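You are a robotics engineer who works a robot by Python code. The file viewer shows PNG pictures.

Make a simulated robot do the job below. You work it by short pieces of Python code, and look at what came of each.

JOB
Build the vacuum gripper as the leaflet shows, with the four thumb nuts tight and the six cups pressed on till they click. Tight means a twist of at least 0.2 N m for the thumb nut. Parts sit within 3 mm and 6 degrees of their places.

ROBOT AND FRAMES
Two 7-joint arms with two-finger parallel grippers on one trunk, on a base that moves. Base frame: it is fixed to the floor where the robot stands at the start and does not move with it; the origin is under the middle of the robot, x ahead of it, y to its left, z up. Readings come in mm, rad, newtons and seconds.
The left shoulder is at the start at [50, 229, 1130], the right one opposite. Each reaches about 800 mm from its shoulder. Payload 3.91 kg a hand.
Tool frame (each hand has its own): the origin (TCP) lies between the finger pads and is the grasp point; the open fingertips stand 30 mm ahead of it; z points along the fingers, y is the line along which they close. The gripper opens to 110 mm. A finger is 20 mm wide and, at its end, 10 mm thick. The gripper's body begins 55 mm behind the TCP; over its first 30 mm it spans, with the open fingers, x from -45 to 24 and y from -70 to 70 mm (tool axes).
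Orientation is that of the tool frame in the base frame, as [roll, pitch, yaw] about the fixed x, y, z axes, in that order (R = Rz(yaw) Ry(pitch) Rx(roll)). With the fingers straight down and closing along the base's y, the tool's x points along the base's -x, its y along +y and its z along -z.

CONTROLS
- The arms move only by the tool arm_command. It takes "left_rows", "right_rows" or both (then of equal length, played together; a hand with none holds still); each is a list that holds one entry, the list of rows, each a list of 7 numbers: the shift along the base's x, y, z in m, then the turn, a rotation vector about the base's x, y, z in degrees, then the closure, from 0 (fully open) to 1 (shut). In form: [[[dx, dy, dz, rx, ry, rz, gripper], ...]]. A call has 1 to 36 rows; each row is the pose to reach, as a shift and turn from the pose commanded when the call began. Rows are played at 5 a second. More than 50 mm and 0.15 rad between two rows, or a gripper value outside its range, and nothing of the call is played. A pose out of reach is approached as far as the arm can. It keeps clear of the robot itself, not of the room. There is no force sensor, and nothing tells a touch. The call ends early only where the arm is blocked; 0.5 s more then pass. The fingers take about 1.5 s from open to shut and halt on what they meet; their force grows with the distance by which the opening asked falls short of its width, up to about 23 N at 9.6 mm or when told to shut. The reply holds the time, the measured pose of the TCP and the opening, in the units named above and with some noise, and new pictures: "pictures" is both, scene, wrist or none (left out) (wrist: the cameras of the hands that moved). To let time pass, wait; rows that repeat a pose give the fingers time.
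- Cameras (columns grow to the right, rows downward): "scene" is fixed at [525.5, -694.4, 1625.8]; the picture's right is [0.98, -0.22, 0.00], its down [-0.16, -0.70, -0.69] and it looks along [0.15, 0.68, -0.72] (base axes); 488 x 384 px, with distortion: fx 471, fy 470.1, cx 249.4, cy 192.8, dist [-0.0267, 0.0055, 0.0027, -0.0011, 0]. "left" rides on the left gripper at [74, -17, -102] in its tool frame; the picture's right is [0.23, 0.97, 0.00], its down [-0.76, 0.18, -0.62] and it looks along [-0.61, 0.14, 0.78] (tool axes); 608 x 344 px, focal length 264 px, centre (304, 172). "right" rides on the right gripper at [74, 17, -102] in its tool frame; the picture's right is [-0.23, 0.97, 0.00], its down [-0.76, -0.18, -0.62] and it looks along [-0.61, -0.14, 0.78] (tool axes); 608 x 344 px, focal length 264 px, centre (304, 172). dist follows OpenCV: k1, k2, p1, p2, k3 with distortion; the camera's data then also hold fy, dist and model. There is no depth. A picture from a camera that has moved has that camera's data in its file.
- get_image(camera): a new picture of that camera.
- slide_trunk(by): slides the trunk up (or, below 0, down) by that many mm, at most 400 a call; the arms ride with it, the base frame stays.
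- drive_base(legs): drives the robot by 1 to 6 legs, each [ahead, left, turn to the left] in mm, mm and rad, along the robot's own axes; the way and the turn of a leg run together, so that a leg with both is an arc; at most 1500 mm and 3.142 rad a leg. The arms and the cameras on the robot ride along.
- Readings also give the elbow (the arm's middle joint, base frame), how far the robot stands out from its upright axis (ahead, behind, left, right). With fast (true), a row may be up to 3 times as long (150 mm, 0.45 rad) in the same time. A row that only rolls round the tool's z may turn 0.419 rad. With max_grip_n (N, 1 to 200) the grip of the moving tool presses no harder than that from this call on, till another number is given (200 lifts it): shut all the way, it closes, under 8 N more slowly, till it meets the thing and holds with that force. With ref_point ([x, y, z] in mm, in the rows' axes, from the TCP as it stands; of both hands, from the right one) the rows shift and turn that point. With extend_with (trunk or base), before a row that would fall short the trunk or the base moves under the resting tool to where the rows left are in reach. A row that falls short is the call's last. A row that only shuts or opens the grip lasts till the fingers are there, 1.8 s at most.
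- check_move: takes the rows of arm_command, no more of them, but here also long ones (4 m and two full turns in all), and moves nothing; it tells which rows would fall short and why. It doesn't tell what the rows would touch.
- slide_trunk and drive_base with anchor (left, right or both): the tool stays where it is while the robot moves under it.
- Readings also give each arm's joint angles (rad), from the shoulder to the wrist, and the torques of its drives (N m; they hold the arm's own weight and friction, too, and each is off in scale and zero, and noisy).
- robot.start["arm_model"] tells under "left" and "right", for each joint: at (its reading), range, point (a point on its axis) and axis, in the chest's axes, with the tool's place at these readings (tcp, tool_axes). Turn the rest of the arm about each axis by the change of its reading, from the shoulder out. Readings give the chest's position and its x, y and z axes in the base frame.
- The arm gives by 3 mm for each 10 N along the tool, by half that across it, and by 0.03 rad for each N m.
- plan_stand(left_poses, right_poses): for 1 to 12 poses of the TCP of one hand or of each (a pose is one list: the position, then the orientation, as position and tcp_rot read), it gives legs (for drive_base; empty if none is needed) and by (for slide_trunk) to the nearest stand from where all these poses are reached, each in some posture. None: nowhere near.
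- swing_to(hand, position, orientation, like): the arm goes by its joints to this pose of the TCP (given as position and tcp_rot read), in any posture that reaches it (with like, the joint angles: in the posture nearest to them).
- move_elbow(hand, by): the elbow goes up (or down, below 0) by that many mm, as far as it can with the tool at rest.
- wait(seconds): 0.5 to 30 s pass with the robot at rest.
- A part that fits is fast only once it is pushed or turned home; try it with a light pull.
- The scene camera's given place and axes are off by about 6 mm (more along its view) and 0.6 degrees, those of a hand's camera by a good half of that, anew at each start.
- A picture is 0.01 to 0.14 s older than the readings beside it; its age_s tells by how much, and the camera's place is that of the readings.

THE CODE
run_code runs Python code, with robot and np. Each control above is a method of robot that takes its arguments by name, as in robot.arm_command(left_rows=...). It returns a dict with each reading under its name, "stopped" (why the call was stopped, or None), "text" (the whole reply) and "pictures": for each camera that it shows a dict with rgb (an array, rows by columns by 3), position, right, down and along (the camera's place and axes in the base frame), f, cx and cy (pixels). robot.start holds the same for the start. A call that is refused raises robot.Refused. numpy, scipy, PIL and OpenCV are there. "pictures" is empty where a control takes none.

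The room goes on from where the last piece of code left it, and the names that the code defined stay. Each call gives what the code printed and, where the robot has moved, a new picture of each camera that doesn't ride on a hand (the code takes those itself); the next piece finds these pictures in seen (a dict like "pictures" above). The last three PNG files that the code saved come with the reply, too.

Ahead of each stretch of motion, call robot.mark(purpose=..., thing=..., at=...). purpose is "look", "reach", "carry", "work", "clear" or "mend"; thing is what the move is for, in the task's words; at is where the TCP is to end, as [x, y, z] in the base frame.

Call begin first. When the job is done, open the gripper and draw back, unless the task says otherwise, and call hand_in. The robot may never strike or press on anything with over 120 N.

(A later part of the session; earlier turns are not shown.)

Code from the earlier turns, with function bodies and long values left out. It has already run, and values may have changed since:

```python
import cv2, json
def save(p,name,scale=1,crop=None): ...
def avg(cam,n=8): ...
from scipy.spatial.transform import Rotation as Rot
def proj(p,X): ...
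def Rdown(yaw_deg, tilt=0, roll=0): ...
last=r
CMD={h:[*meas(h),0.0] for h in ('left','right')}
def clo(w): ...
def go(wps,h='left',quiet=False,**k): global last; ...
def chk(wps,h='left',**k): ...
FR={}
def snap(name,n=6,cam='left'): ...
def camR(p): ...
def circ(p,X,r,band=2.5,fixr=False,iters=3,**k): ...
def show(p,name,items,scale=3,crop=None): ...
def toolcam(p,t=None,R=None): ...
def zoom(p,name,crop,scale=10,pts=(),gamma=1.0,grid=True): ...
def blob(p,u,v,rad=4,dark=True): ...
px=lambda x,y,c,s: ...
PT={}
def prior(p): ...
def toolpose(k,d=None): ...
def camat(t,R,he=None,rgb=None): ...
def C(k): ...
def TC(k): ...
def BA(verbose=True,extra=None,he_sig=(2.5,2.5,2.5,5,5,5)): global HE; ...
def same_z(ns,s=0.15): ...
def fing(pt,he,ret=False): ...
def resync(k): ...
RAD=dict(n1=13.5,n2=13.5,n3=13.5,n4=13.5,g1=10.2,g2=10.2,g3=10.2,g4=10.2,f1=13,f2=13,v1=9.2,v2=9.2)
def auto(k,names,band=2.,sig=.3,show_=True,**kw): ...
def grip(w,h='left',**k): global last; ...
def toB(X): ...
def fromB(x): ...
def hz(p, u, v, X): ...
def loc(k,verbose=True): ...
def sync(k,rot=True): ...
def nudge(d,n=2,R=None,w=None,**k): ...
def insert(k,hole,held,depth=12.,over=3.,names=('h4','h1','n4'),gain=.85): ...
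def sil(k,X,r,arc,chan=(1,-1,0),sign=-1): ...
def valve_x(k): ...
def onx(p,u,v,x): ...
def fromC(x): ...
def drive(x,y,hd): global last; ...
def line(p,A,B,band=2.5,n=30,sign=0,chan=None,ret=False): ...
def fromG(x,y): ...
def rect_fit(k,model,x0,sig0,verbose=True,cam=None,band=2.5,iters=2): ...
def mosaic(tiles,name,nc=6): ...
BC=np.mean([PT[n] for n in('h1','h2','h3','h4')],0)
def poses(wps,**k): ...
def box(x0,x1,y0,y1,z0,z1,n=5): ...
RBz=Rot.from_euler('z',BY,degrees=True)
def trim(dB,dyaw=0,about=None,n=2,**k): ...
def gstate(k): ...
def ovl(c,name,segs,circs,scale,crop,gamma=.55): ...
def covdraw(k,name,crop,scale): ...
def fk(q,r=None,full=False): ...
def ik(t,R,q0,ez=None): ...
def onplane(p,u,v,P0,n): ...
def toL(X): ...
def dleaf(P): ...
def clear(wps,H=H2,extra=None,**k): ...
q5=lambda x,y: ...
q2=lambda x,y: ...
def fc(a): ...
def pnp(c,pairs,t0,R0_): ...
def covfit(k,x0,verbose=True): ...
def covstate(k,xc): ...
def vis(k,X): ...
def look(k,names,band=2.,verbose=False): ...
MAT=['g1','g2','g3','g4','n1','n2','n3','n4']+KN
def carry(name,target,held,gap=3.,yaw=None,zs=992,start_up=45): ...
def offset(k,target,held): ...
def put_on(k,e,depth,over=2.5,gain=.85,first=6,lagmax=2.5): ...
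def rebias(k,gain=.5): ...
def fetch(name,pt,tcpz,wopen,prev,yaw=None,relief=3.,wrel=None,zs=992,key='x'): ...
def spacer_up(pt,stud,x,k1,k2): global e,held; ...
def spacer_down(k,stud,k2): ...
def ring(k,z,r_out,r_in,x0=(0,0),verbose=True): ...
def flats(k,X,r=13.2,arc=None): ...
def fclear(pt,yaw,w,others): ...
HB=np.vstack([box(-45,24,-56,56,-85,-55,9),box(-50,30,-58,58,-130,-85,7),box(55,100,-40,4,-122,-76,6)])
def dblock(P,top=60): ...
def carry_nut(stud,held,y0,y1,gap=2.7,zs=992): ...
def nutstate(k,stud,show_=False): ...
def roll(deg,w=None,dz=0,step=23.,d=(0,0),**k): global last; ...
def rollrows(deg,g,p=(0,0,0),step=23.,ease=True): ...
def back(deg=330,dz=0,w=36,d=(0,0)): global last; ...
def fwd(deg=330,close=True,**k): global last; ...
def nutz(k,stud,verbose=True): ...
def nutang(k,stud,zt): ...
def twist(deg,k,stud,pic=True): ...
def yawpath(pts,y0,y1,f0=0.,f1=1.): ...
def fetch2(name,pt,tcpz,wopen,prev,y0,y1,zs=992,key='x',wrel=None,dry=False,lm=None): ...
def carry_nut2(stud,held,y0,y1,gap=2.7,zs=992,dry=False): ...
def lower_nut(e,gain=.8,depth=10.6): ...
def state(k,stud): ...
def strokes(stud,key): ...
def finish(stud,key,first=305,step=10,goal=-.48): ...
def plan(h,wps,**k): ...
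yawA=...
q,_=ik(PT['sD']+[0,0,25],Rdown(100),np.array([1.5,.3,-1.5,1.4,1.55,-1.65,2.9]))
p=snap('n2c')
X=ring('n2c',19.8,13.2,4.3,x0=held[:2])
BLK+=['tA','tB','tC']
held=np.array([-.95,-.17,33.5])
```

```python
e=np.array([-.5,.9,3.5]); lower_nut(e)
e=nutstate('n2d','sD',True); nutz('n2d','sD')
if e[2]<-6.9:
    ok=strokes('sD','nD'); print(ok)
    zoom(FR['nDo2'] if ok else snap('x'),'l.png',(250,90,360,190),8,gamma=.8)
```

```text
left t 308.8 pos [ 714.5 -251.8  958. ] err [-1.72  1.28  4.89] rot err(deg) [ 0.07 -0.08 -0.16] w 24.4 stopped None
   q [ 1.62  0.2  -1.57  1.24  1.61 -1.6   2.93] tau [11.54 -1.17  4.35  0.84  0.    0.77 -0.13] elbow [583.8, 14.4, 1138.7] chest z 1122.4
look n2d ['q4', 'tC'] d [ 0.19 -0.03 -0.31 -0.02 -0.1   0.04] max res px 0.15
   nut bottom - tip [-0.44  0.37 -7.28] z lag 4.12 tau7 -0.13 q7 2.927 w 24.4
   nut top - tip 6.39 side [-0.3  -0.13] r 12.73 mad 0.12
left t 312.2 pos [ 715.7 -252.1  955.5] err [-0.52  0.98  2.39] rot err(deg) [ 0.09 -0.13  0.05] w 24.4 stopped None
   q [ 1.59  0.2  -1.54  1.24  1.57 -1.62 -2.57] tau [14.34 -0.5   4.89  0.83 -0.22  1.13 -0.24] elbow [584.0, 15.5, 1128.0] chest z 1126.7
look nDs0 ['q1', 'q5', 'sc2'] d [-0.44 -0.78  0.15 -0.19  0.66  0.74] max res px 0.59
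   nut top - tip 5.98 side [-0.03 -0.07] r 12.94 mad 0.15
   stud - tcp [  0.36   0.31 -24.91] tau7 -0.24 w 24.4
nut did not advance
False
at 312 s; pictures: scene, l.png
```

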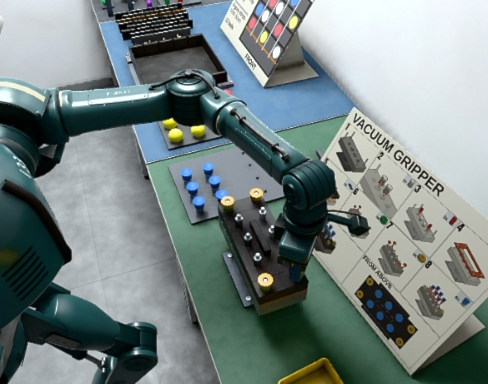

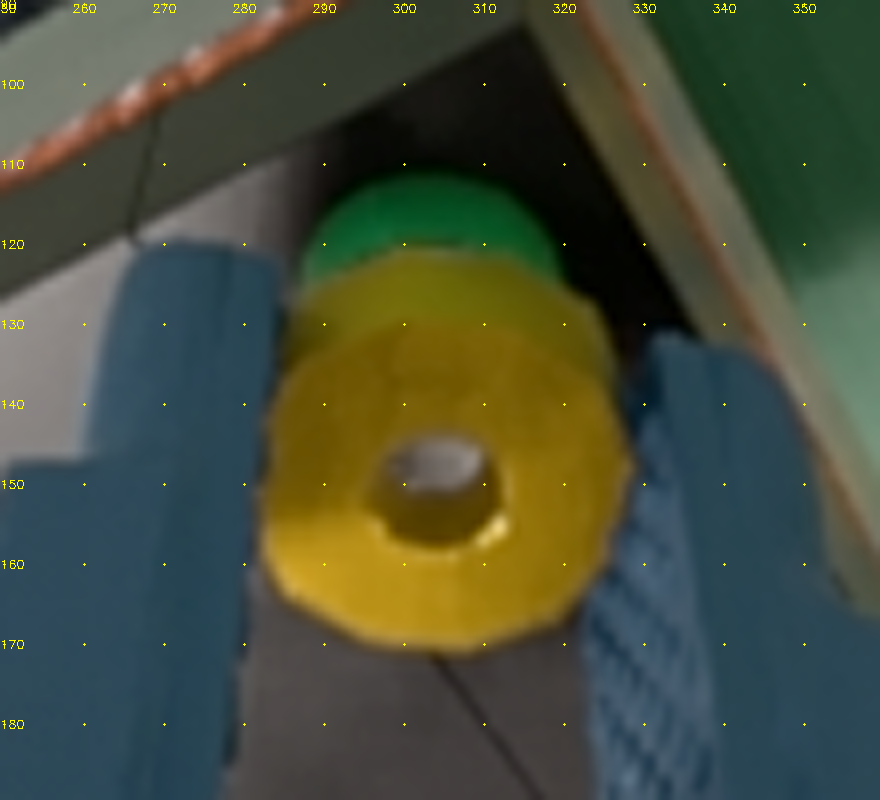

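```python
tiles=[]
for k in ['n1d','nCs0','n3d','nAs0','n2d','nDs0']:
    im=FR[k]['rgb'][132:168,286:322]; im=cv2.resize((255*(im/255.)**.8).astype(np.uint8),None,fx=10,fy=10,interpolation=cv2.INTER_CUBIC)
    cv2.putText(im,k,(5,20),0,.6,(255,0,255),2)
    for v in range(5,360,50): cv2.line(im,(0,v),(360,v),(0,255,255),1)
    tiles.append(im)
mosaic([tiles[i] for i in (0,2,4,1,3,5)],'l.png',3)
save(FR['nDs0'],'l0.png',2)
look('nDs0',['q1','q2','q4','q5','tC'],verbose=True); nutz('nDs0','sD'); print(toolpose('nDs0')[0],toolpose('n2d')[0])
```

```text
q1 [0.1  0.25] 6.78 0.15 56 True
   q5 [-0.19 -0.07] 7.05 0.1 63 True
look nDs0 ['q1', 'q5'] d [-0.44 -0.78  0.15 -0.19  0.66  0.74] max res px 0.37
   nut top - tip 5.98 side [-0.03 -0.07] r 12.94 mad 0.15
[ 715.51 -251.95  955.93] [ 715.4  -252.34  957.23]
at 312 s; pictures: l.png, l0.png
```

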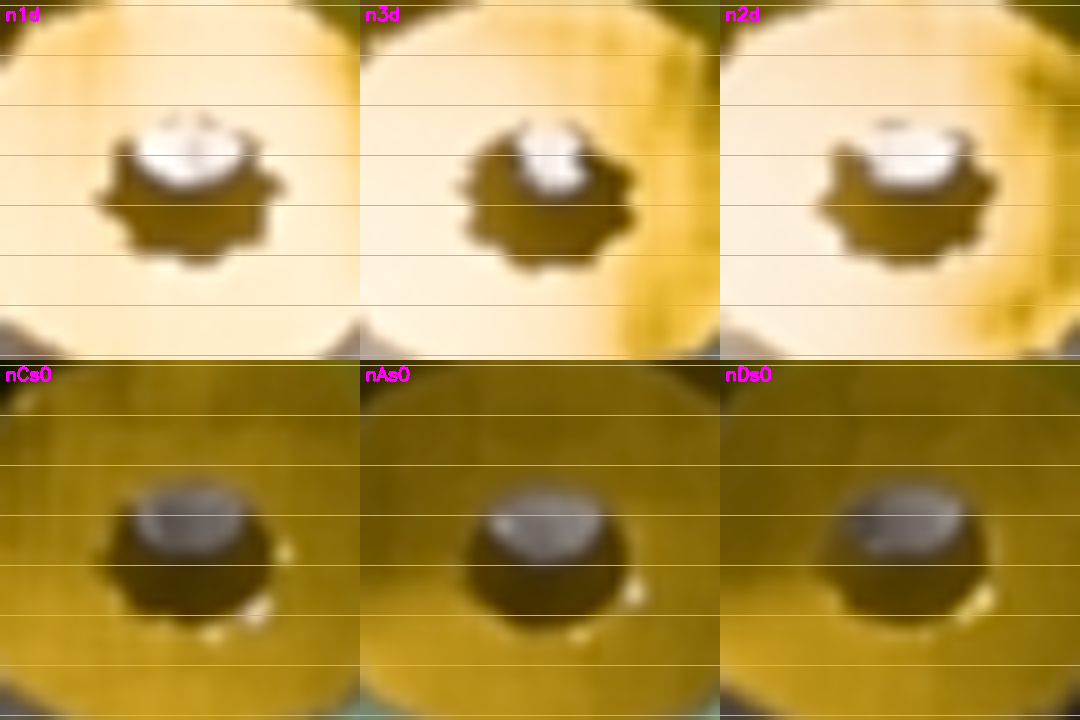

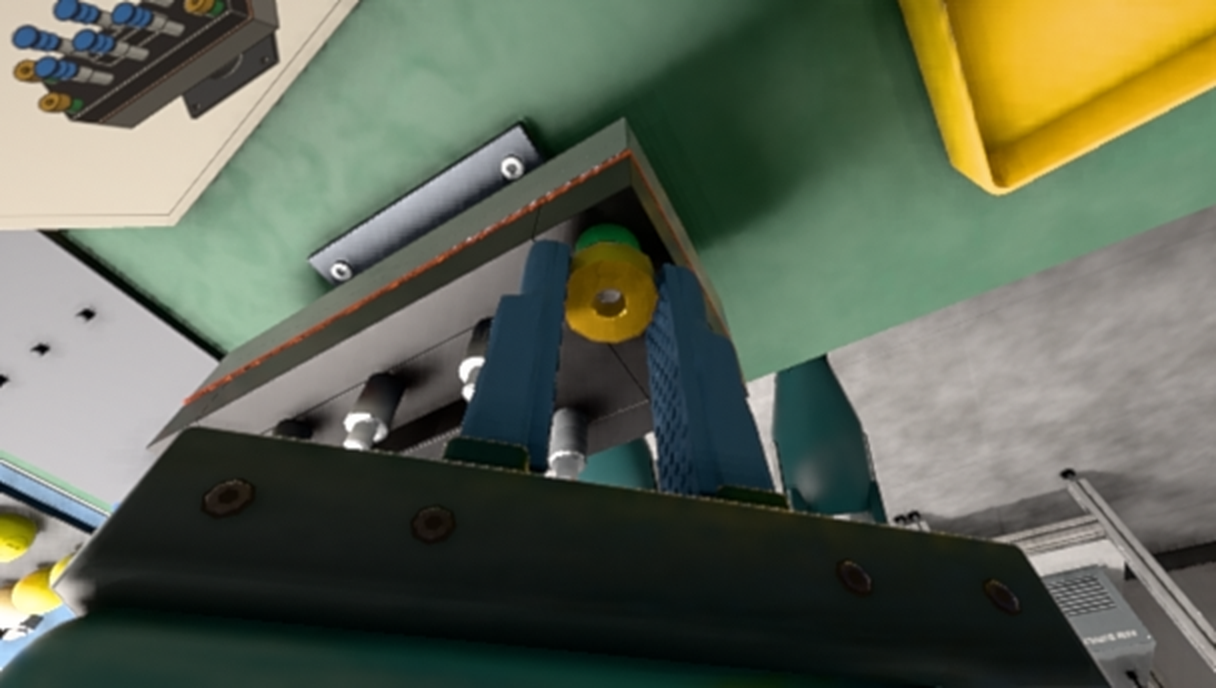

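```python
c=CMD['left'][0]; robot.mark(purpose='work',thing='thumb nut',at=[c[0],c[1],c[2]-2])
back(315,d=(-.3,.7)); zt,o=state('nDo0','sD')
for i in (1,2):
    d=np.clip(.6*o[:2],-.8,.8)
    fwd(315); 
    if last['stopped'] or last['left_joint torques'][6]<-.38: print('early resistance'); break
    back(315,dz=-1.1,d=tuple(d)); zt,o=state('nDo%d'%i,'sD')
zoom(snap('x',3),'l.png',(250,90,360,190),8,gamma=.8)
```

```text
left t 316.4 pos [ 716.  -251.7  954.2] err [0.08 0.68 1.09] rot err(deg) [-0.07  0.08 -0.27] w 36.4 stopped None
   q [ 1.62  0.2  -1.58  1.24  1.62 -1.59  2.93] tau [15.66  0.97  5.51  0.64 -0.11  0.3  -0.14] elbow [581.7, 18.2, 1139.2] chest z 1120.6
look nDo0 ['tC'] d [-0.17 -0.8  -0.22 -0.06 -0.05  0.21] max res px 0.2
   nut top - tip 5.32 side [-0.17 -0.07] r 12.72 mad 0.12
   stud - tcp [  0.78   0.7  -22.4 ] tau7 -0.14 w 36.4
left t 320.5 pos [ 714.6 -251.7  952.9] err [-1.32  0.68 -0.21] rot err(deg) [-0.11 -0.41 -0.12] w 24.3 stopped None
   q [ 1.59  0.2  -1.54  1.25  1.58 -1.6  -2.56] tau [16.63 -0.42  5.93  1.46  0.3  -0.11 -0.15] elbow [583.9, 20.3, 1133.3] chest z 1124.0
left t 324.6 pos [ 717.8 -251.5  952.5] err [1.41 0.46 0.49] rot err(deg) [-0.19  0.06  0.19] w 36.2 stopped None
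   q [ 1.62  0.2  -1.58  1.24  1.62 -1.59  2.93] tau [15.59  0.42  5.34  1.33 -0.06  0.25 -0.06] elbow [587.2, 18.9, 1136.2] chest z 1121.5
look nDo1 ['q4', 'tC'] d [-0.9  -0.16  0.28  0.04  0.12  0.19] max res px 0.18
   nut top - tip 4.33 side [0.01 0.01] r 12.72 mad 0.11
   stud - tcp [ -0.85  -0.67 -21.53] tau7 -0.06 w 36.2
left t 328.7 pos [ 714.8 -251.7  951.5] err [-1.59  0.26 -0.51] rot err(deg) [ 0.01  0.07 -0.35] w 24.3 stopped None
   q [ 1.59  0.2  -1.54  1.24  1.58 -1.6  -2.57] tau [17.86  0.95  6.99  0.13 -0.6   0.39 -0.13] elbow [583.2, 21.1, 1132.2] chest z 1125.4
left t 333.4 pos [ 717.5 -250.8  951.3] err [1.62 1.56 0.39] rot err(deg) [-0.08  0.14  0.07] w 36.5 stopped None
   q [ 1.6   0.2  -1.56  1.24  1.59 -1.59  2.93] tau [15.58  0.46  5.78  1.56  0.01  0.23 -0.15] elbow [581.5, 17.1, 1134.4] chest z 1125.0
look nDo2 ['q4', 'tC'] d [-0.4  -0.6  -0.49 -0.02 -0.12  0.36] max res px 0.38
   nut top - tip 3.35 side [-0.04 -0.02] r 12.72 mad 0.13
   stud - tcp [ -0.35   0.35 -19.9 ] tau7 -0.15 w 36.5
at 333 s; pictures: scene, l.png
```

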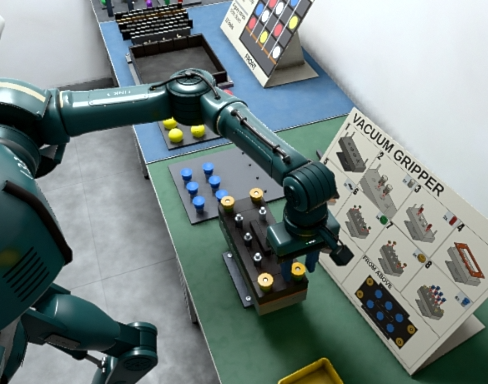

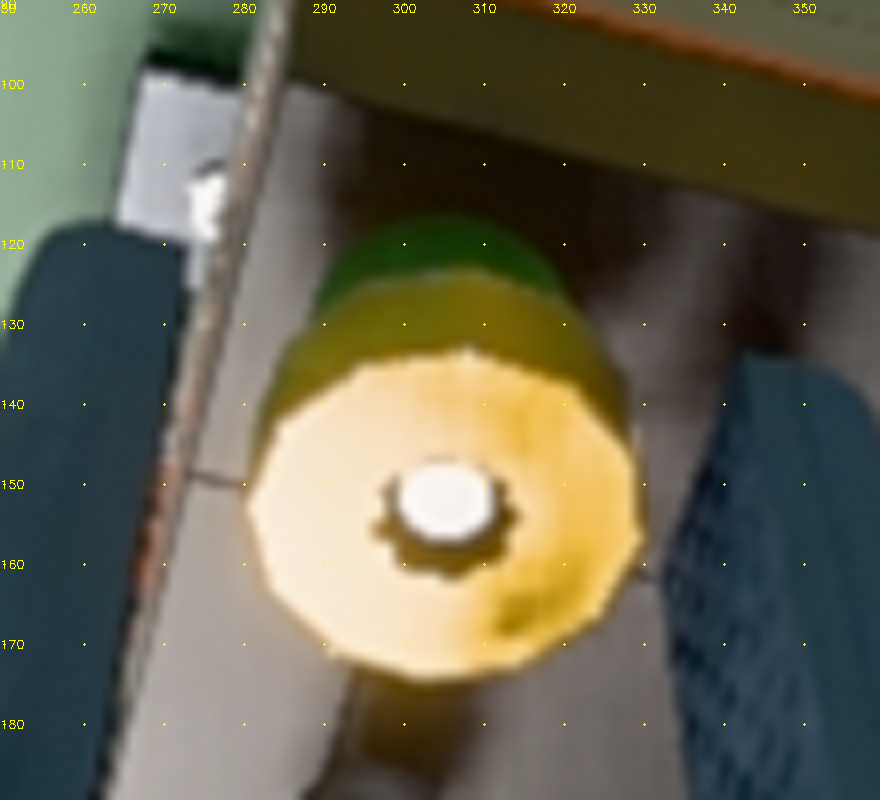

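```python
totD=finish('sD','nDf',first=322,step=8,goal=-.5)
```

```text
left t 337.3 pos [ 717.  -250.8  951.1] err [1.12 1.56 0.19] rot err(deg) [-0.05 -0.11  0.23] w 24.5 stopped None
   q [ 1.59  0.2  -1.55  1.24  1.58 -1.6  -2.68] tau [17.14  0.16  6.41  0.85 -0.16  0.15 -0.38] elbow [582.4, 21.7, 1131.1] chest z 1124.1
left t 337.8 pos [ 717.1 -250.9  951.1] err [1.22 1.46 0.19] rot err(deg) [-0.07 -0.1   0.65] w 24.5 stopped None
   q [ 1.59  0.2  -1.54  1.24  1.58 -1.6  -2.77] tau [17.27 -0.05  6.39  0.45 -0.29  0.11 -0.44] elbow [584.4, 19.7, 1130.4] chest z 1124.1
left t 338.3 pos [ 717.1 -250.9  951.1] err [1.22 1.46 0.19] rot err(deg) [-0.2  -0.11  0.32] w 24.6 stopped None
   q [ 1.59  0.2  -1.54  1.24  1.58 -1.61 -2.86] tau [17.09  1.35  6.68  0.58 -0.43 -0.16 -0.51] elbow [584.4, 19.7, 1130.4] chest z 1124.1
look nDf no landmarks
   nut top - tip 1.42 side [0.45 0.56] r 12.86 mad 0.15
   stud - tcp [ -0.74   0.3  -19.33] tau7 -0.51 w 24.6
last stroke 332 flat (np.float64(1.6), np.float64(0.16))
at 338 s; pictures: scene, l.png
```

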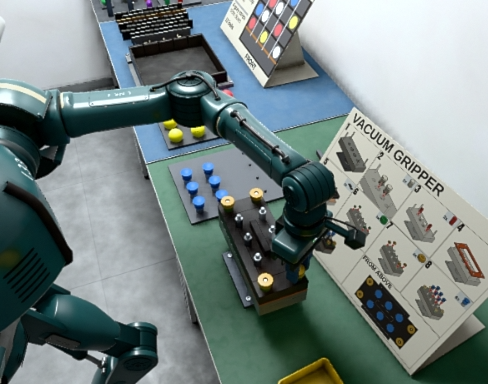

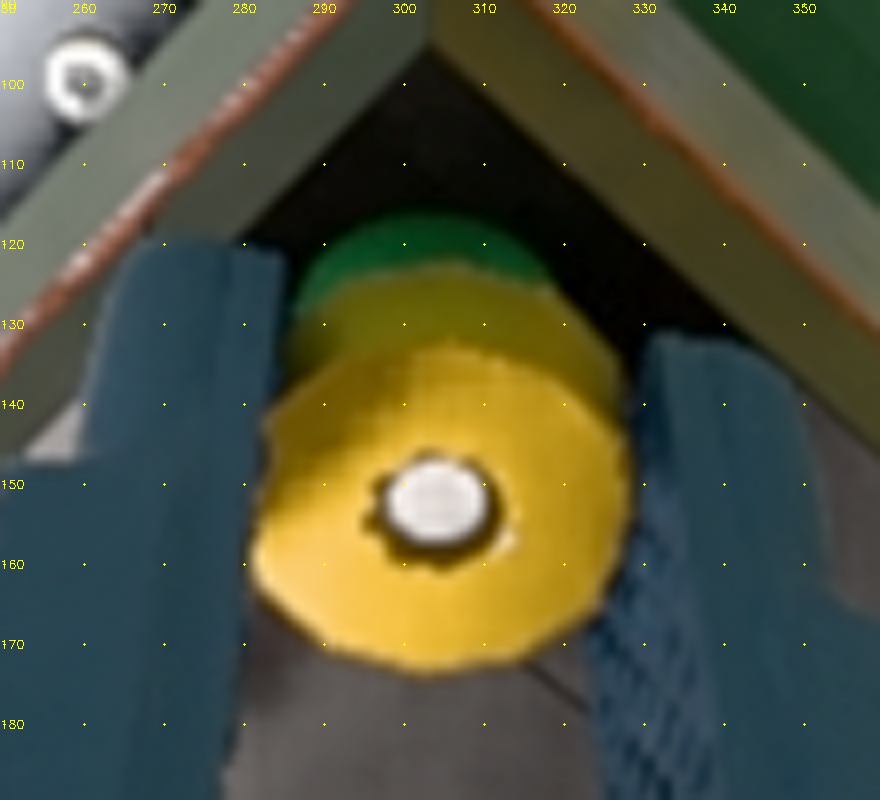

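```python
BLK=[n for n in BLK if n!='sD']+['tD']
print([k for k in FR])
print({n:PT[n] for n in PT if n[0] in 'kq'})
c=C('n1a'); K=PT['k6']
zoom(FR['n1a'],'l.png',(80,150,180,230),10,gamma=.8,pts=[proj(c,np.array([*K[:2],z])) for z in (808.4,820,843.3)])
zoom(FR['n2c'],'l0.png',(110,100,210,210),8,gamma=.9,grid=False)
s=avg('scene',8); zoom(s,'s.png',(390,265,480,345),10,grid=False)
```

```text
['L0', 'L1', 'a1', 'a2', 'a3', 'a4', 'a5', 'a6', 'a7', 'a8', 'a9', 'b1', 'b2', 'b3', 'b4', 'c1', 'c2', 'c3', 'c4', 'c5', 'd1', 'd2', 'd3', 'd4', 'e0', 'e1', 'e2', 'e3', 'e4', 'e5', 'e6', 'e7', 'e8', 'e9', 'e10', 'f1', 'f2', 'f3', 'f4', 'f5', 'f6', 'f7', 'f8', 'f9', 'f10', 'f11', 'f12', 'f13', 'f14', 'f15', 'g0', 'g1', 'g2', 'g3', 'g4', 'g5', 'g6', 'g7', 'g8', 'g9', 'g10', 'g11', 'g12', 'g13', 'g14', 'g15', 'g16', 'h1', 'h2', 'h3', 'h4', 'h5', 'h6', 'h7', 'nB2o', 'nB2', 'nB3o', 'nB3', 'nB4o', 'nB4', 'nB5o', 'nB5', 'nB6', 'n1a', 'n1b', 'n1c', 'n1d', 'nCs0', 'nCo0', 'nCo1', 'nCo2', 'nCf', 'n3a', 'n3b', 'n3c', 'n3d', 'nAs0', 'nAo0', 'nAo1', 'nAo2', 'nAf', 'nAg', 'n2a', 'n2b', 'n2c', 'n2d', 'nDs0', 'x', 'nDo0', 'nDo1', 'nDo2', 'nDf']
{'k1': array([575.79,  34.88, 843.1 ]), 'k4': array([630.13,  43.38, 843.08]), 'k5': array([622.53,  92.51, 843.13]), 'k6': array([614.85, 141.8 , 843.1 ]), 'k2': array([568.19,  84.31, 843.08]), 'k3': array([560.65, 133.57, 843.11]), 'q1': array([ 652.82, -210.06,  930.58]), 'q2': array([ 646.01, -160.59,  930.55]), 'q3': array([ 638.97, -111.07,  930.56]), 'q4': array([ 702.3 , -203.19,  930.53]), 'q5': array([ 695.38, -153.69,  930.53]), 'q6': array([ 688.54, -104.23,  930.57])}
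at 338 s; pictures: l.png, l0.png, s.png
```

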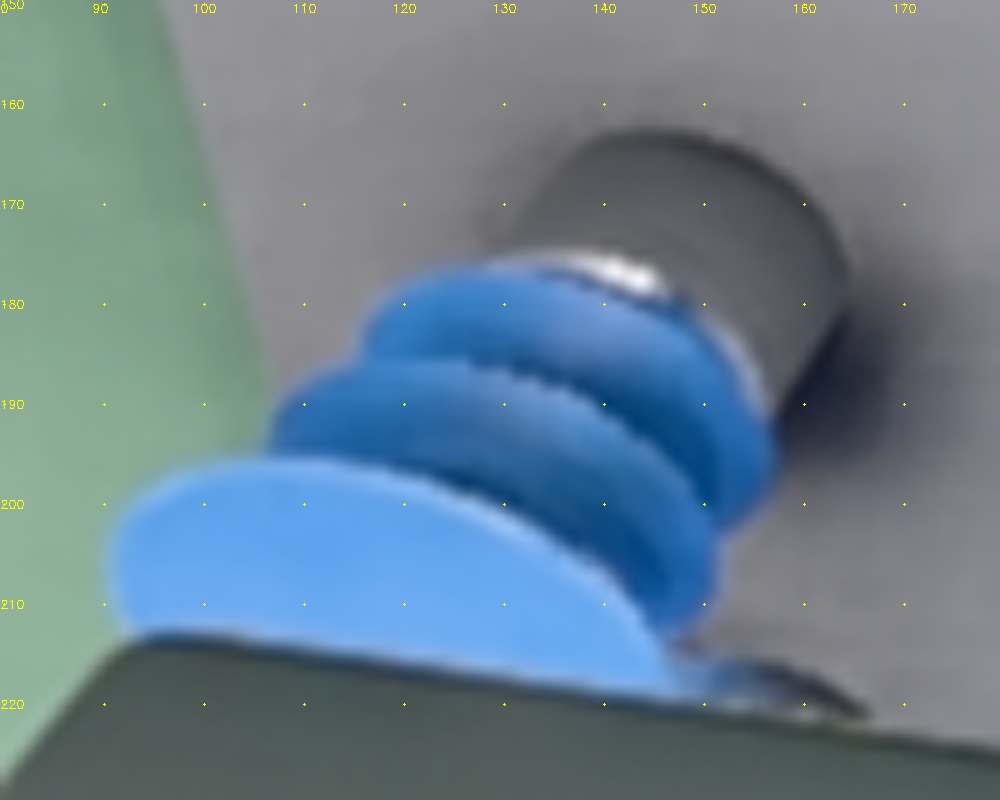

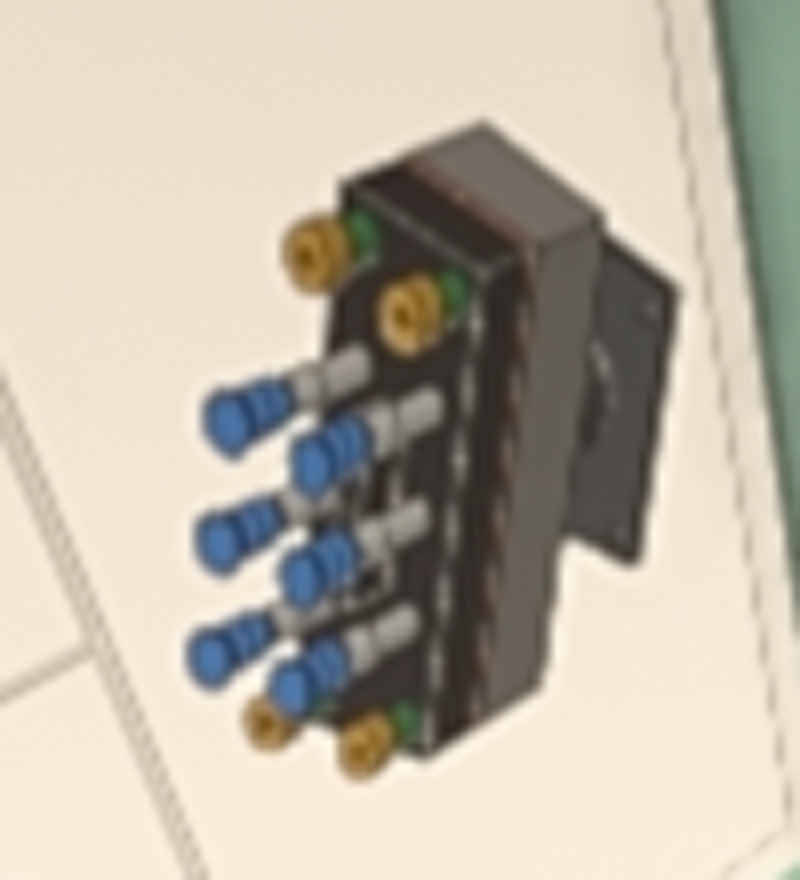

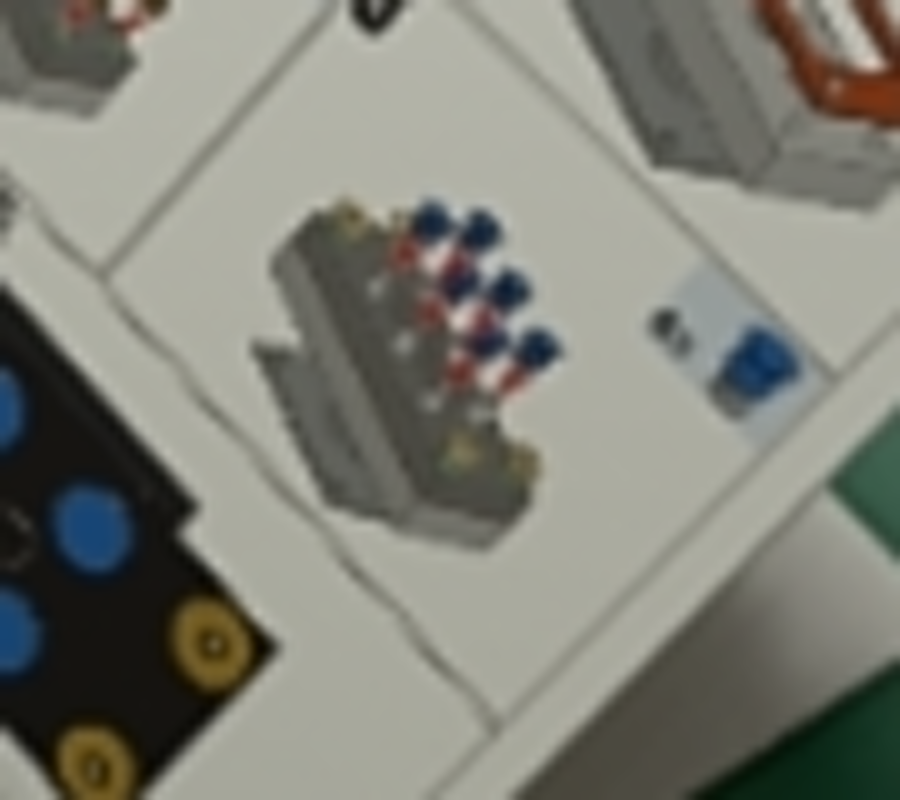

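```python
c=C('n1a'); K=PT['k3']
show(FR['n1a'],'l.png',[([*K[:2],808.4],9.),([*K[:2],821],9.3,(255,255,0)),([*K[:2],826],11.5,(0,255,0)),([*K[:2],833.5],11.5,(255,0,0)),([*K[:2],843.1],14.2)],scale=9,crop=(80,150,180,230))
az=np.degrees(np.arctan2(*(np.array(c['position'])-K)[1::-1]))
f=circ(c,[*K[:2],808.4],9.,band=1.5,arc=(az-70,az+70)); print('collar foot',f['X']-K,f['r'],f['mad'])
Hs=np.vstack([HB,[[x,y,z] for x in(-45,-10,24) for y in (-70,70) for z in(-55,-85)]])
print('HB slices',[(z,HB[np.abs(HB[:,2]-z)<6].min(0)[:2],HB[np.abs(HB[:,2]-z)<6].max(0)[:2]) for z in(-57,-70,-85,-100,-115,-128)])
def dasm(P):
    b=RBz.inv().apply(P-BC); d=np.linalg.norm(np.maximum(np.abs(b-[0,0,-5])-[48,116,33.3],0),axis=1).min()
    for s in 'ABCD':
        q=P-PT['t'+s]; d=min(d,np.hypot(np.maximum(np.hypot(q[:,0],q[:,1])-13.3,0),np.maximum(q[:,2],0)).min())
    return round(d,1)
for k in ['k4','k1']:
    oth=[(n,14.2,13) for n in MAT if n!=k]
    print(k,[(y,dasm(Rdown(y).apply(HB)+[*PT[k][:2],855]),dasm(Rdown(y).apply(Hs)+[*PT[k][:2],855]),fclear(k,y,38,oth)) for y in (-127,-82,-60,-50,-37,-25,8,53)])
```

```text
collar foot [ -0.21  -0.18 -34.71] 8.770185984410654 0.049613129326357586
HB slices [(-57, array([-45., -56.]), array([24., 56.])), (-70, array([-45., -56.]), array([24., 56.])), (-85, array([-50., -58.]), array([100.,  58.])), (-100, array([-50., -58.]), array([100.,  58.])), (-115, array([-50., -58.]), array([100.,  58.])), (-128, array([-50., -58.]), array([30., 58.]))]
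k4 [(-127, np.float64(17.0), np.float64(7.2), np.float64(10.7)), (-82, np.float64(41.4), np.float64(41.4), np.float64(8.8)), (-60, np.float64(25.8), np.float64(23.9), np.float64(7.5)), (-50, np.float64(19.3), np.float64(13.3), np.float64(9.6)), (-37, np.float64(17.0), np.float64(7.3), np.float64(11.6)), (-25, np.float64(17.0), np.float64(5.4), np.float64(5.8)), (8, np.float64(32.3), np.float64(18.4), np.float64(3.5)), (53, np.float64(7.8), np.float64(7.8), np.float64(10.7))]
k1 [(-127, np.float64(19.9), np.float64(6.7), np.float64(11.0)), (-82, np.float64(40.6), np.float64(40.6), np.float64(8.8)), (-60, np.float64(43.5), np.float64(43.5), np.float64(7.5)), (-50, np.float64(39.6), np.float64(39.6), np.float64(9.6)), (-37, np.float64(31.2), np.float64(31.2), np.float64(11.8)), (-25, np.float64(20.2), np.float64(20.2), np.float64(6.0)), (8, np.float64(31.6), np.float64(17.6), np.float64(3.8)), (53, np.float64(31.0), np.float64(21.1), np.float64(11.0))]
at 338 s; pictures: l.png
```

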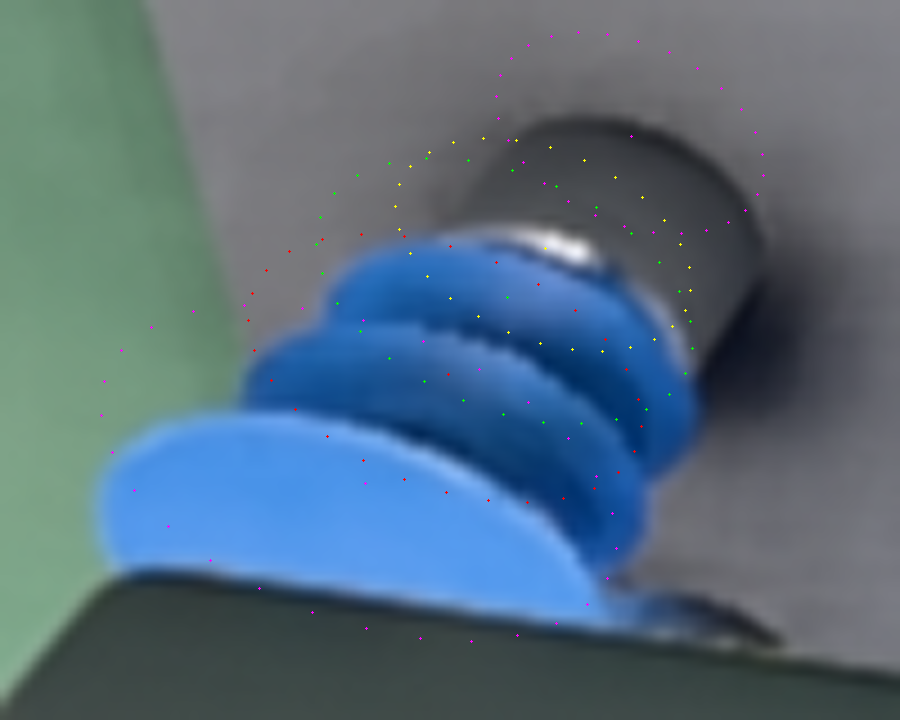

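```python
CUPS=[]   # spigots with a cup on
def cyls(skip=()):
    L=[(*PT['t'+s][:2],13.3,932.8) for s in 'ABCD' if 't'+s not in skip]
    L+=[(*PT[q][:2],7.,930.5) for q in ('q1','q2','q3','q4','q5','q6') if q not in skip]+[(*PT[q][:2],4.,940.5) for q in ('q1','q2','q3','q4','q5','q6') if q not in skip]
    L+=[(*PT[q][:2],14.2,965.5) for q in CUPS if q not in skip]+[(*PT[k][:2],14.2,843.2) for k in MAT if k not in skip]
    return np.array(L)
def dobs(P,skip=()):
    b=RBz.inv().apply(P-BC); d=np.linalg.norm(np.maximum(np.abs(b-[0,0,-5])-[48,116,33.3],0),axis=1).min()
    L=cyls(skip); r=np.hypot(P[:,None,0]-L[:,0],P[:,None,1]-L[:,1])-L[:,2]
    return min(d,np.hypot(np.maximum(r,0),np.maximum(P[:,None,2]-L[:,3],0)).min())
def fpts(w):
    return np.array([[x,s*(w/2+y),z] for s in(1,-1) for x in(-10,-5,0,5,10) for z in np.arange(30,-56,-5.) for y in ((0,5,10.5) if z>8 else (0,8,16))])
def cpts(zl):
    th=np.arange(0,6.28,.5); return np.vstack([np.c_[r*np.cos(th),r*np.sin(th),np.full(len(th),zl+h)] for r,h in((14.2,0),(12,9),(12,18),(9,24),(9,30),(9,34.7),(4,34.7))])
def pathclear(wps,cup=None,skip=(),**k):
    rows,_=plan('left',wps,**k); p0,R0_,g0=CMD['left']; out=[]
    for r in rows:
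        t=p0+np.array(r[:3])*1000; R=Rot.from_rotvec(np.radians(r[3:6]))*R0_; w=max(110*(1-r[6]),28 if cup is not None else 0)
        Pl=np.vstack([fpts(w)]+([cpts(cup)] if cup is not None else []))
        out.append((int(dobs(t+R.apply(Pl),skip)),int(dobs(t+R.apply(Hs)))))
    print(len(rows),'rows (fingers/cup, body):',out); return np.array(out)
def fetch_cup_wps(k,y0,y1,zs,zl=12.,wopen=40):
    c0=CMD['left'][0].copy(); g=PT[k]+[0,0,zl]; d=g[:2]-c0[:2]; L=np.linalg.norm(d); u=d/L
    f=np.clip((-15-c0[1])/(g[1]-c0[1]),.3,.85)
    pts=[([*c0[:2],max(c0[2]+20,zs-14)],None,22),([*(c0[:2]+u*22),zs],),([*(c0[:2]+f*d),zs-8],wopen),(g+[*(-u*6),75],),(g+[0,0,30],None,28),(g+[0,0,9],None,16),(g,None,7)]
    P=np.array([c0]+[p[0] for p in pts],float); tot=np.linalg.norm(np.diff(P,axis=0),axis=1).sum()
    return yawpath(pts,y0,y1,20/tot if CUPS else 0,1-75/tot),g
yawD=100-totD
CMD['left'][2]=clo(38); wps,g=fetch_cup_wps('k4',yawD,-80,992); pathclear(wps,skip=('k4','tD')); chk(wps); clear(wps); CMD['left'][2]=1.
```

```text
27 rows (fingers/cup, body): [(17, 70), (23, 86), (23, 98), (22, 106), (21, 105), (22, 105), (19, 104), (19, 104), (20, 103), (17, 102), (18, 102), (17, 101), (16, 101), (18, 100), (22, 99), (21, 99), (22, 99), (23, 95), (33, 86), (46, 74), (59, 67), (54, 62), (28, 48), (11, 45), (10, 43), (10, 41), (8, 40)]
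27 rows: every row is in reach
(hand-leaflet, forearm axis-leaflet, wall, lowest z, ik err): [(125, 264, 366, 926, 0), (133, 271, 360, 941, 0), (140, 277, 355, 953, 0), (145, 281, 353, 961, 0), (140, 281, 353, 961, 0), (137, 280, 354, 960, 0), (136, 280, 357, 960, 0), (136, 280, 362, 959, 0), (137, 279, 368, 958, 0), (139, 279, 371, 958, 0), (140, 278, 375, 957, 0), (141, 278, 381, 957, 0), (144, 277, 388, 956, 0), (147, 277, 397, 955, 0), (144, 277, 407, 955, 0), (142, 277, 417, 954, 0), (142, 279, 419, 954, 0), (141, 277, 421, 945, 0), (141, 274, 423, 933, 0), (139, 271, 427, 922, 0), (140, 269, 431, 910, 0), (141, 267, 433, 896, 0), (133, 256, 434, 869, 0), (124, 247, 434, 847, 0), (118, 240, 434, 833, 0), (115, 237, 434, 827, 0), (114, 236, 434, 825, 0)]
q end [ 1.43  1.17 -1.67  1.99  1.43 -1.39 -0.42]
at 338 s; pictures: scene
```

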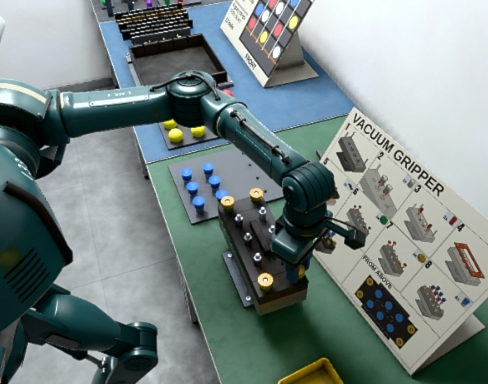

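```python
c0=CMD['left'][0].copy(); robot.mark(purpose='clear',thing='thumb nut',at=[c0[0],c0[1],992]); grip(38)
wps,g=fetch_cup_wps('k4',yawD,-80,992); robot.mark(purpose='reach',thing='cup',at=list(g)); go(wps)
p=snap('k4a'); look('k4a',MAT,verbose=True); t,R=toolpose('k4a'); print('k4 in tool',R.inv().apply(PT['k4']-t))
save(p,'l.png',2)
```

```text
left t 339.4 pos [ 717.3 -250.7  951.3] err [1.42 1.66 0.39] rot err(deg) [-0.2  -0.11 -0.2 ] w 38.3 stopped None
   q [ 1.59  0.2  -1.54  1.24  1.58 -1.61 -2.87] tau [15.82 -0.61  5.63  0.85 -0.09  0.3  -0.11] elbow [584.4, 19.7, 1130.4] chest z 1124.1
left t 345.0 pos [630.   43.4 854.4] err [-0.13  0.02 -0.68] rot err(deg) [ 0.27  0.14 -0.08] w 39.3 stopped None
   q [ 1.42  1.17 -1.66  1.99  1.42 -1.39 -0.42] tau [ 9.54  0.94  5.9   1.59 -0.08  0.18 -0.15] elbow [452.1, 276.5, 1100.8] chest z 1124.6
   k1 [0.11 0.34] 13.72 0.13 64 False
   k2 [ 0.41 -0.11] 13.8 0.11 46 False
   k4 [0.08 0.01] 13.94 0.1 72 True
   k5 [-0.09  0.03] 13.86 0.05 63 True
look k4a ['k4', 'k5'] d [ 0.46 -0.52  0.2   0.04 -0.02 -0.23] max res px 0.18
k4 in tool [-0.03 -0.75 11.54]
at 345 s; pictures: scene, l.png
```

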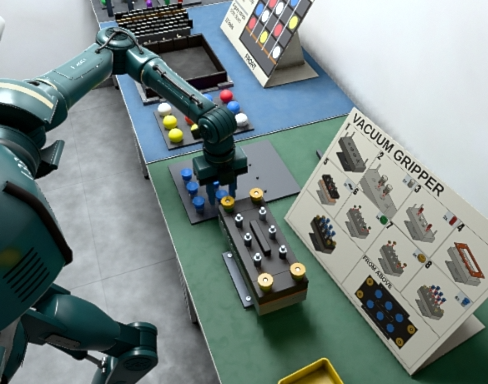

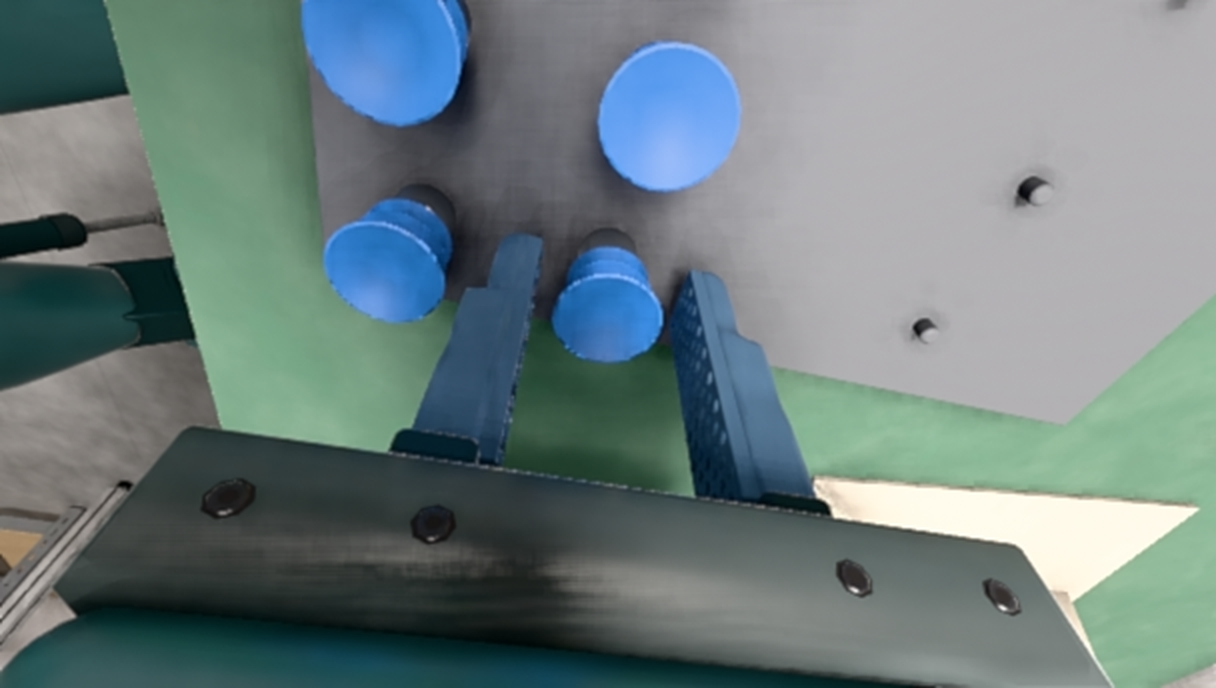

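```python
def cupin(k,zl,x0=(0,0),verbose=True):
    c=TC(k); f=circ(c,[*x0,zl],13.95,band=1.6,sign=-1,chan=(1,1,0)); f=circ(c,f['X'],13.95,band=1.,sign=-1,chan=(1,1,0))
    o=circ(c,[*f['X'][:2],zl+34.7],8.8,band=1.6,arc=(-65,65),fixr=True); o=circ(c,o['X'],8.8,band=1.,arc=(-65,65),fixr=True)
    if verbose: print('cup',k,'lip',f['X'],round(f['r'],2),round(f['mad'],2),f['n'],'foot',o['X'],round(o['mad'],2),o['n'])
    return f['X'],o['X']
cupin('k4a',11.54)
grip(0); MAT.remove('k4'); p=snap('k4b'); L,F=cupin('k4b',11.54)
zoom(p,'l.png',(250,90,360,190),8,gamma=.8)
```

```text
cup k4a lip [-0.04 -0.67 11.54] 13.96 0.1 72 foot [-0.02 -0.75 46.24] 0.05 72
left t 345.8 pos [630.   43.4 854.5] err [-0.13  0.02 -0.58] rot err(deg) [ 0.27  0.14 -0.08] w 25.2 stopped None
   q [ 1.42  1.17 -1.66  1.99  1.42 -1.39 -0.42] tau [10.02  1.14  5.34  1.43 -0.02  0.19 -0.14] elbow [452.1, 276.5, 1100.8] chest z 1124.6
cup k4b lip [-0.12 -0.23 11.54] 13.88 0.13 69 foot [-0.08 -0.79 46.24] 0.04 72
at 346 s; pictures: scene, l.png
```

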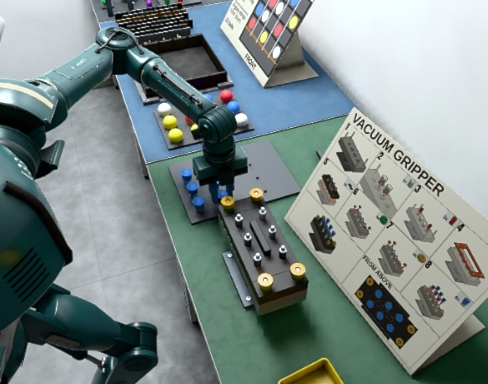

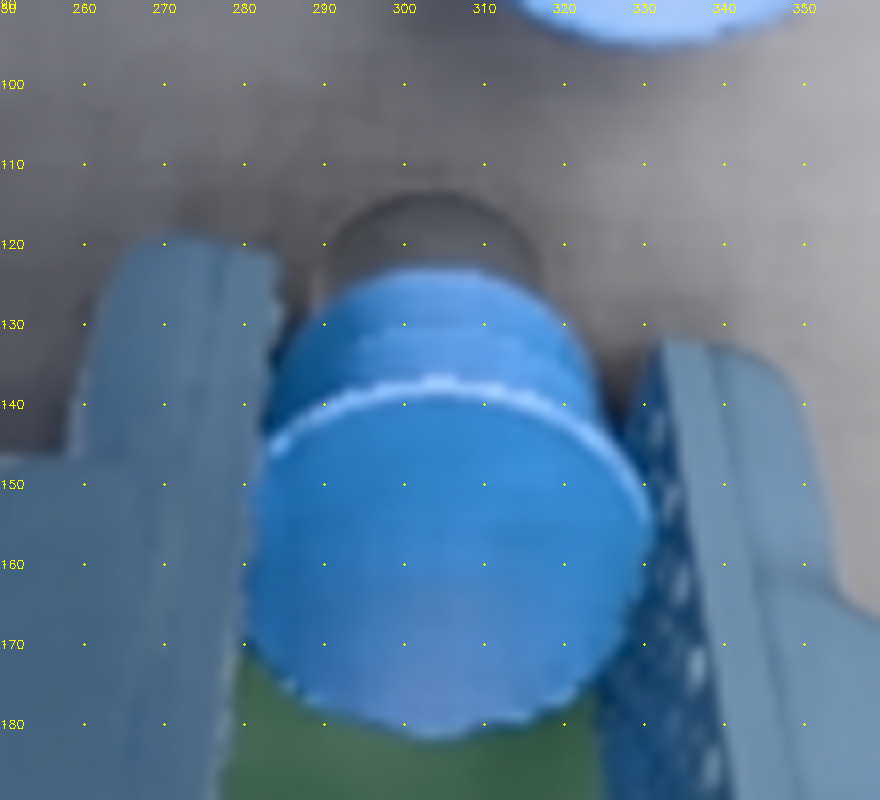

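```python
NIP=10.
def carry_cup_wps(q,held,y0,y1,gap=3.,zs=1001):
    R=Rdown(y1); tg=PT[q]+[0,0,NIP+gap]-R.apply(held); c0=CMD['left'][0].copy(); d=tg[:2]-c0[:2]; L=np.linalg.norm(d); u=d/L
    f=np.clip((c0[1]-5)/(c0[1]-tg[1]),.1,.6)
    pts=[(c0+[0,0,14],None,14),(c0+[0,0,62],None,30),([*(c0[:2]+f*d),zs-6],),([*(tg[:2]-u*14),zs],),(tg+[0,0,4],None,16),(tg,None,5)]
    P=np.array([c0]+[p[0] for p in pts],float); tot=np.linalg.norm(np.diff(P,axis=0),axis=1).sum()
    return yawpath(pts,y0,y1,62/tot,1-25/tot),tg
held=np.array([-.1,-.4,46.24]); wps,tg=carry_cup_wps('q4',held,-80,-40); o=pathclear(wps,cup=11.54,skip=('q4',)); rr=chk(wps); clear(wps)
assert o.min()>=6 and 'every row' in rr['text']
robot.mark(purpose='carry',thing='cup',at=list(tg)); go(wps)
p=snap('k4c'); look('k4c',[n for n in BLK if n!='q4'],verbose=True); L,F=cupin('k4c',11.54); e=offset('k4c',PT['q4']+[0,0,NIP],F)
save(p,'l.png',2); zoom(p,'l0.png',(250,90,360,190),8,gamma=.7)
```

```text
14 rows (fingers/cup, body): [(15, 41), (16, 45), (28, 50), (53, 65), (52, 88), (45, 117), (23, 111), (19, 111), (11, 112), (13, 114), (18, 115), (32, 110), (30, 105), (29, 104)]
14 rows: every row is in reach
(hand-leaflet, forearm axis-leaflet, wall, lowest z, ik err): [(116, 238, 434, 829, 0), (122, 244, 434, 842, 0), (135, 257, 434, 871, 0), (142, 268, 431, 901, 0), (147, 278, 425, 934, 0), (153, 288, 418, 965, 0), (145, 283, 410, 966, 0), (143, 282, 403, 967, 0), (144, 283, 396, 968, 0), (145, 284, 389, 969, 0), (146, 284, 384, 970, 0), (144, 282, 381, 966, 0), (142, 280, 380, 961, 0), (141, 279, 380, 959, 0)]
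q end [ 1.68  0.36 -1.55  1.43  1.66 -1.64  0.51]
left t 349.1 pos [ 702. -203.  990.] err [-0.48 -0.18  0.23] rot err(deg) [-0.08  0.14 -0.14] w 25.2 stopped None
   q [ 1.68  0.37 -1.55  1.43  1.66 -1.64  0.51] tau [15.56  0.36  6.26  0.6   0.02  0.13 -0.18] elbow [578.0, 70.1, 1155.5] chest z 1123.9
   q1 [-0.13 -0.12] 7.14 0.09 72 True
   q5 [0.23 0.01] 7.15 0.11 72 True
   q6 [0.1  0.38] 6.85 0.16 55 True
   tC [-0.12  0.11] 13.37 0.11 72 True
look k4c ['q1', 'q5', 'q6', 'tC'] d [ 0.52  0.22 -0.43 -0.29 -0.14  0.32] max res px 0.38
cup k4c lip [-1.16 -0.09 11.54] 14.75 0.06 62 foot [-0.28 -1.3  46.24] 0.15 72
held - target [-0.51 -0.52  2.38] tilt [ -0.1    0.03 -48.23]
at 349 s; pictures: scene, l.png, l0.png
```

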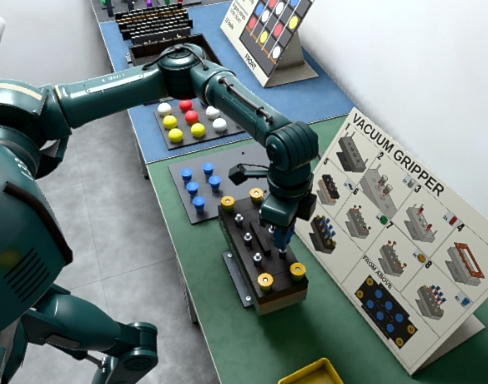

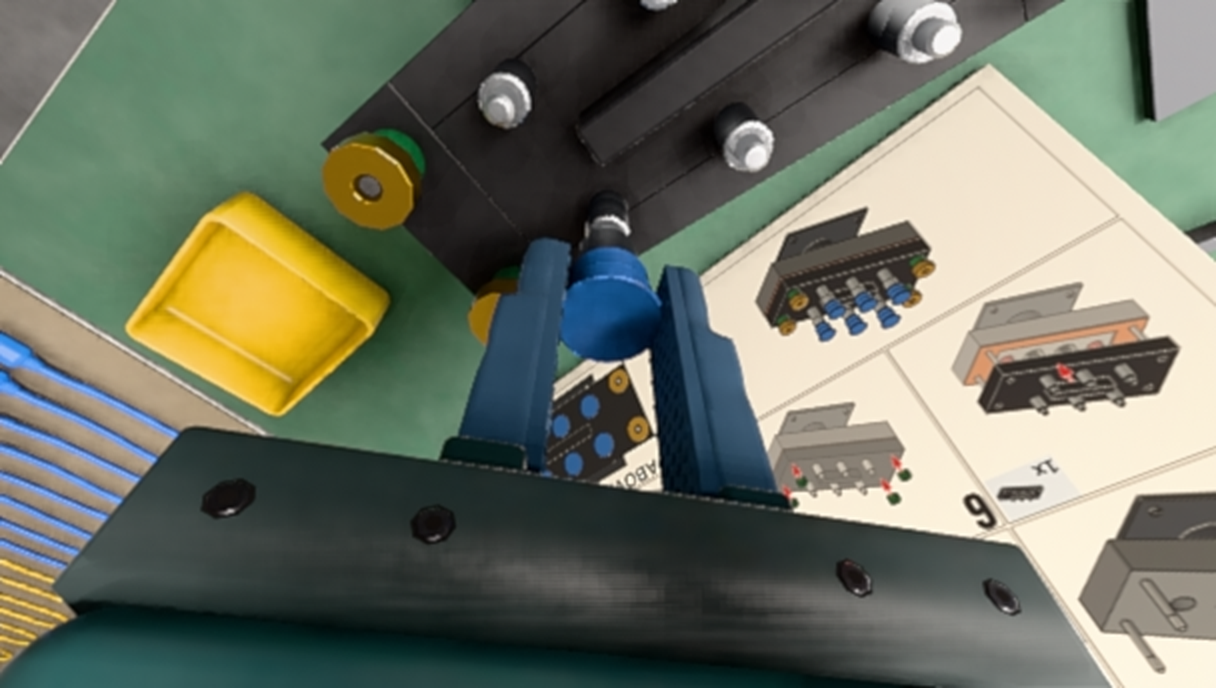

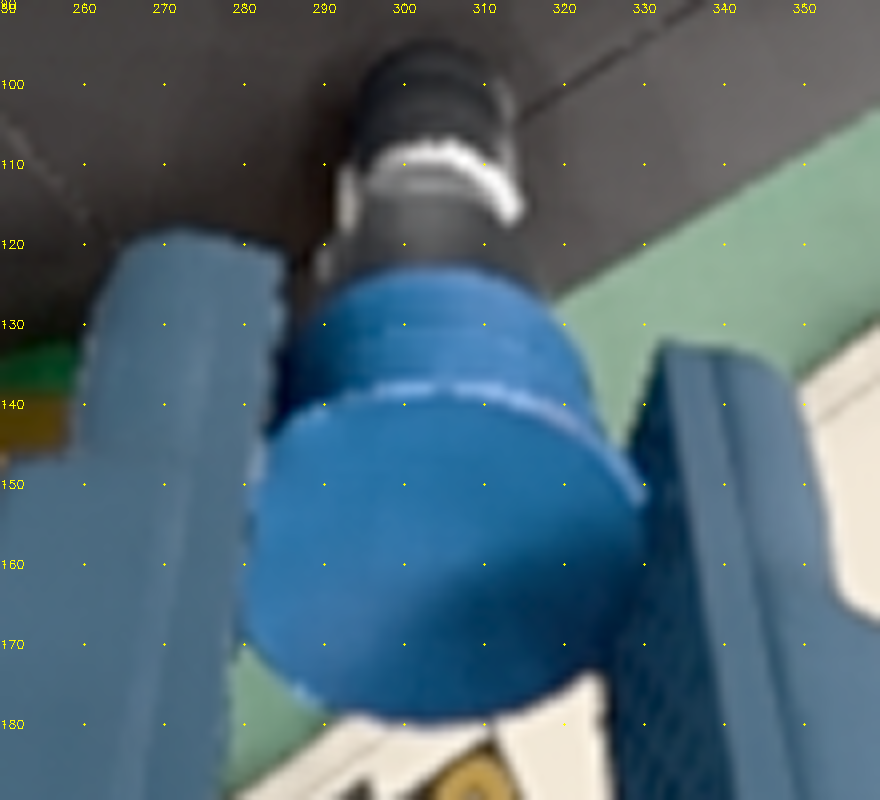

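```python
def bell(k,zl,verbose=True):
    c=TC(k); o=circ(c,[0,-.3,zl+17.5],11.5,band=2,arc=(-60,60),fixr=True,chan=(-1,0,1),sign=-1); o=circ(c,o['X'],11.5,band=1.2,arc=(-60,60),fixr=True,chan=(-1,0,1),sign=-1)
    if verbose: print('bellows',k,o['X'],round(o['mad'],2),o['n'])
    return o['X']
for k in ('k4a','k4b','k4c'): bell(k,11.54)
```

```text
bellows k4a [ 0.   -0.89 29.04] 0.05 72
bellows k4b [-0.07 -0.58 29.04] 0.1 72
bellows k4c [-0.08 -0.74 29.04] 0.1 72
at 349 s; pictures: none, as the robot has not moved
```

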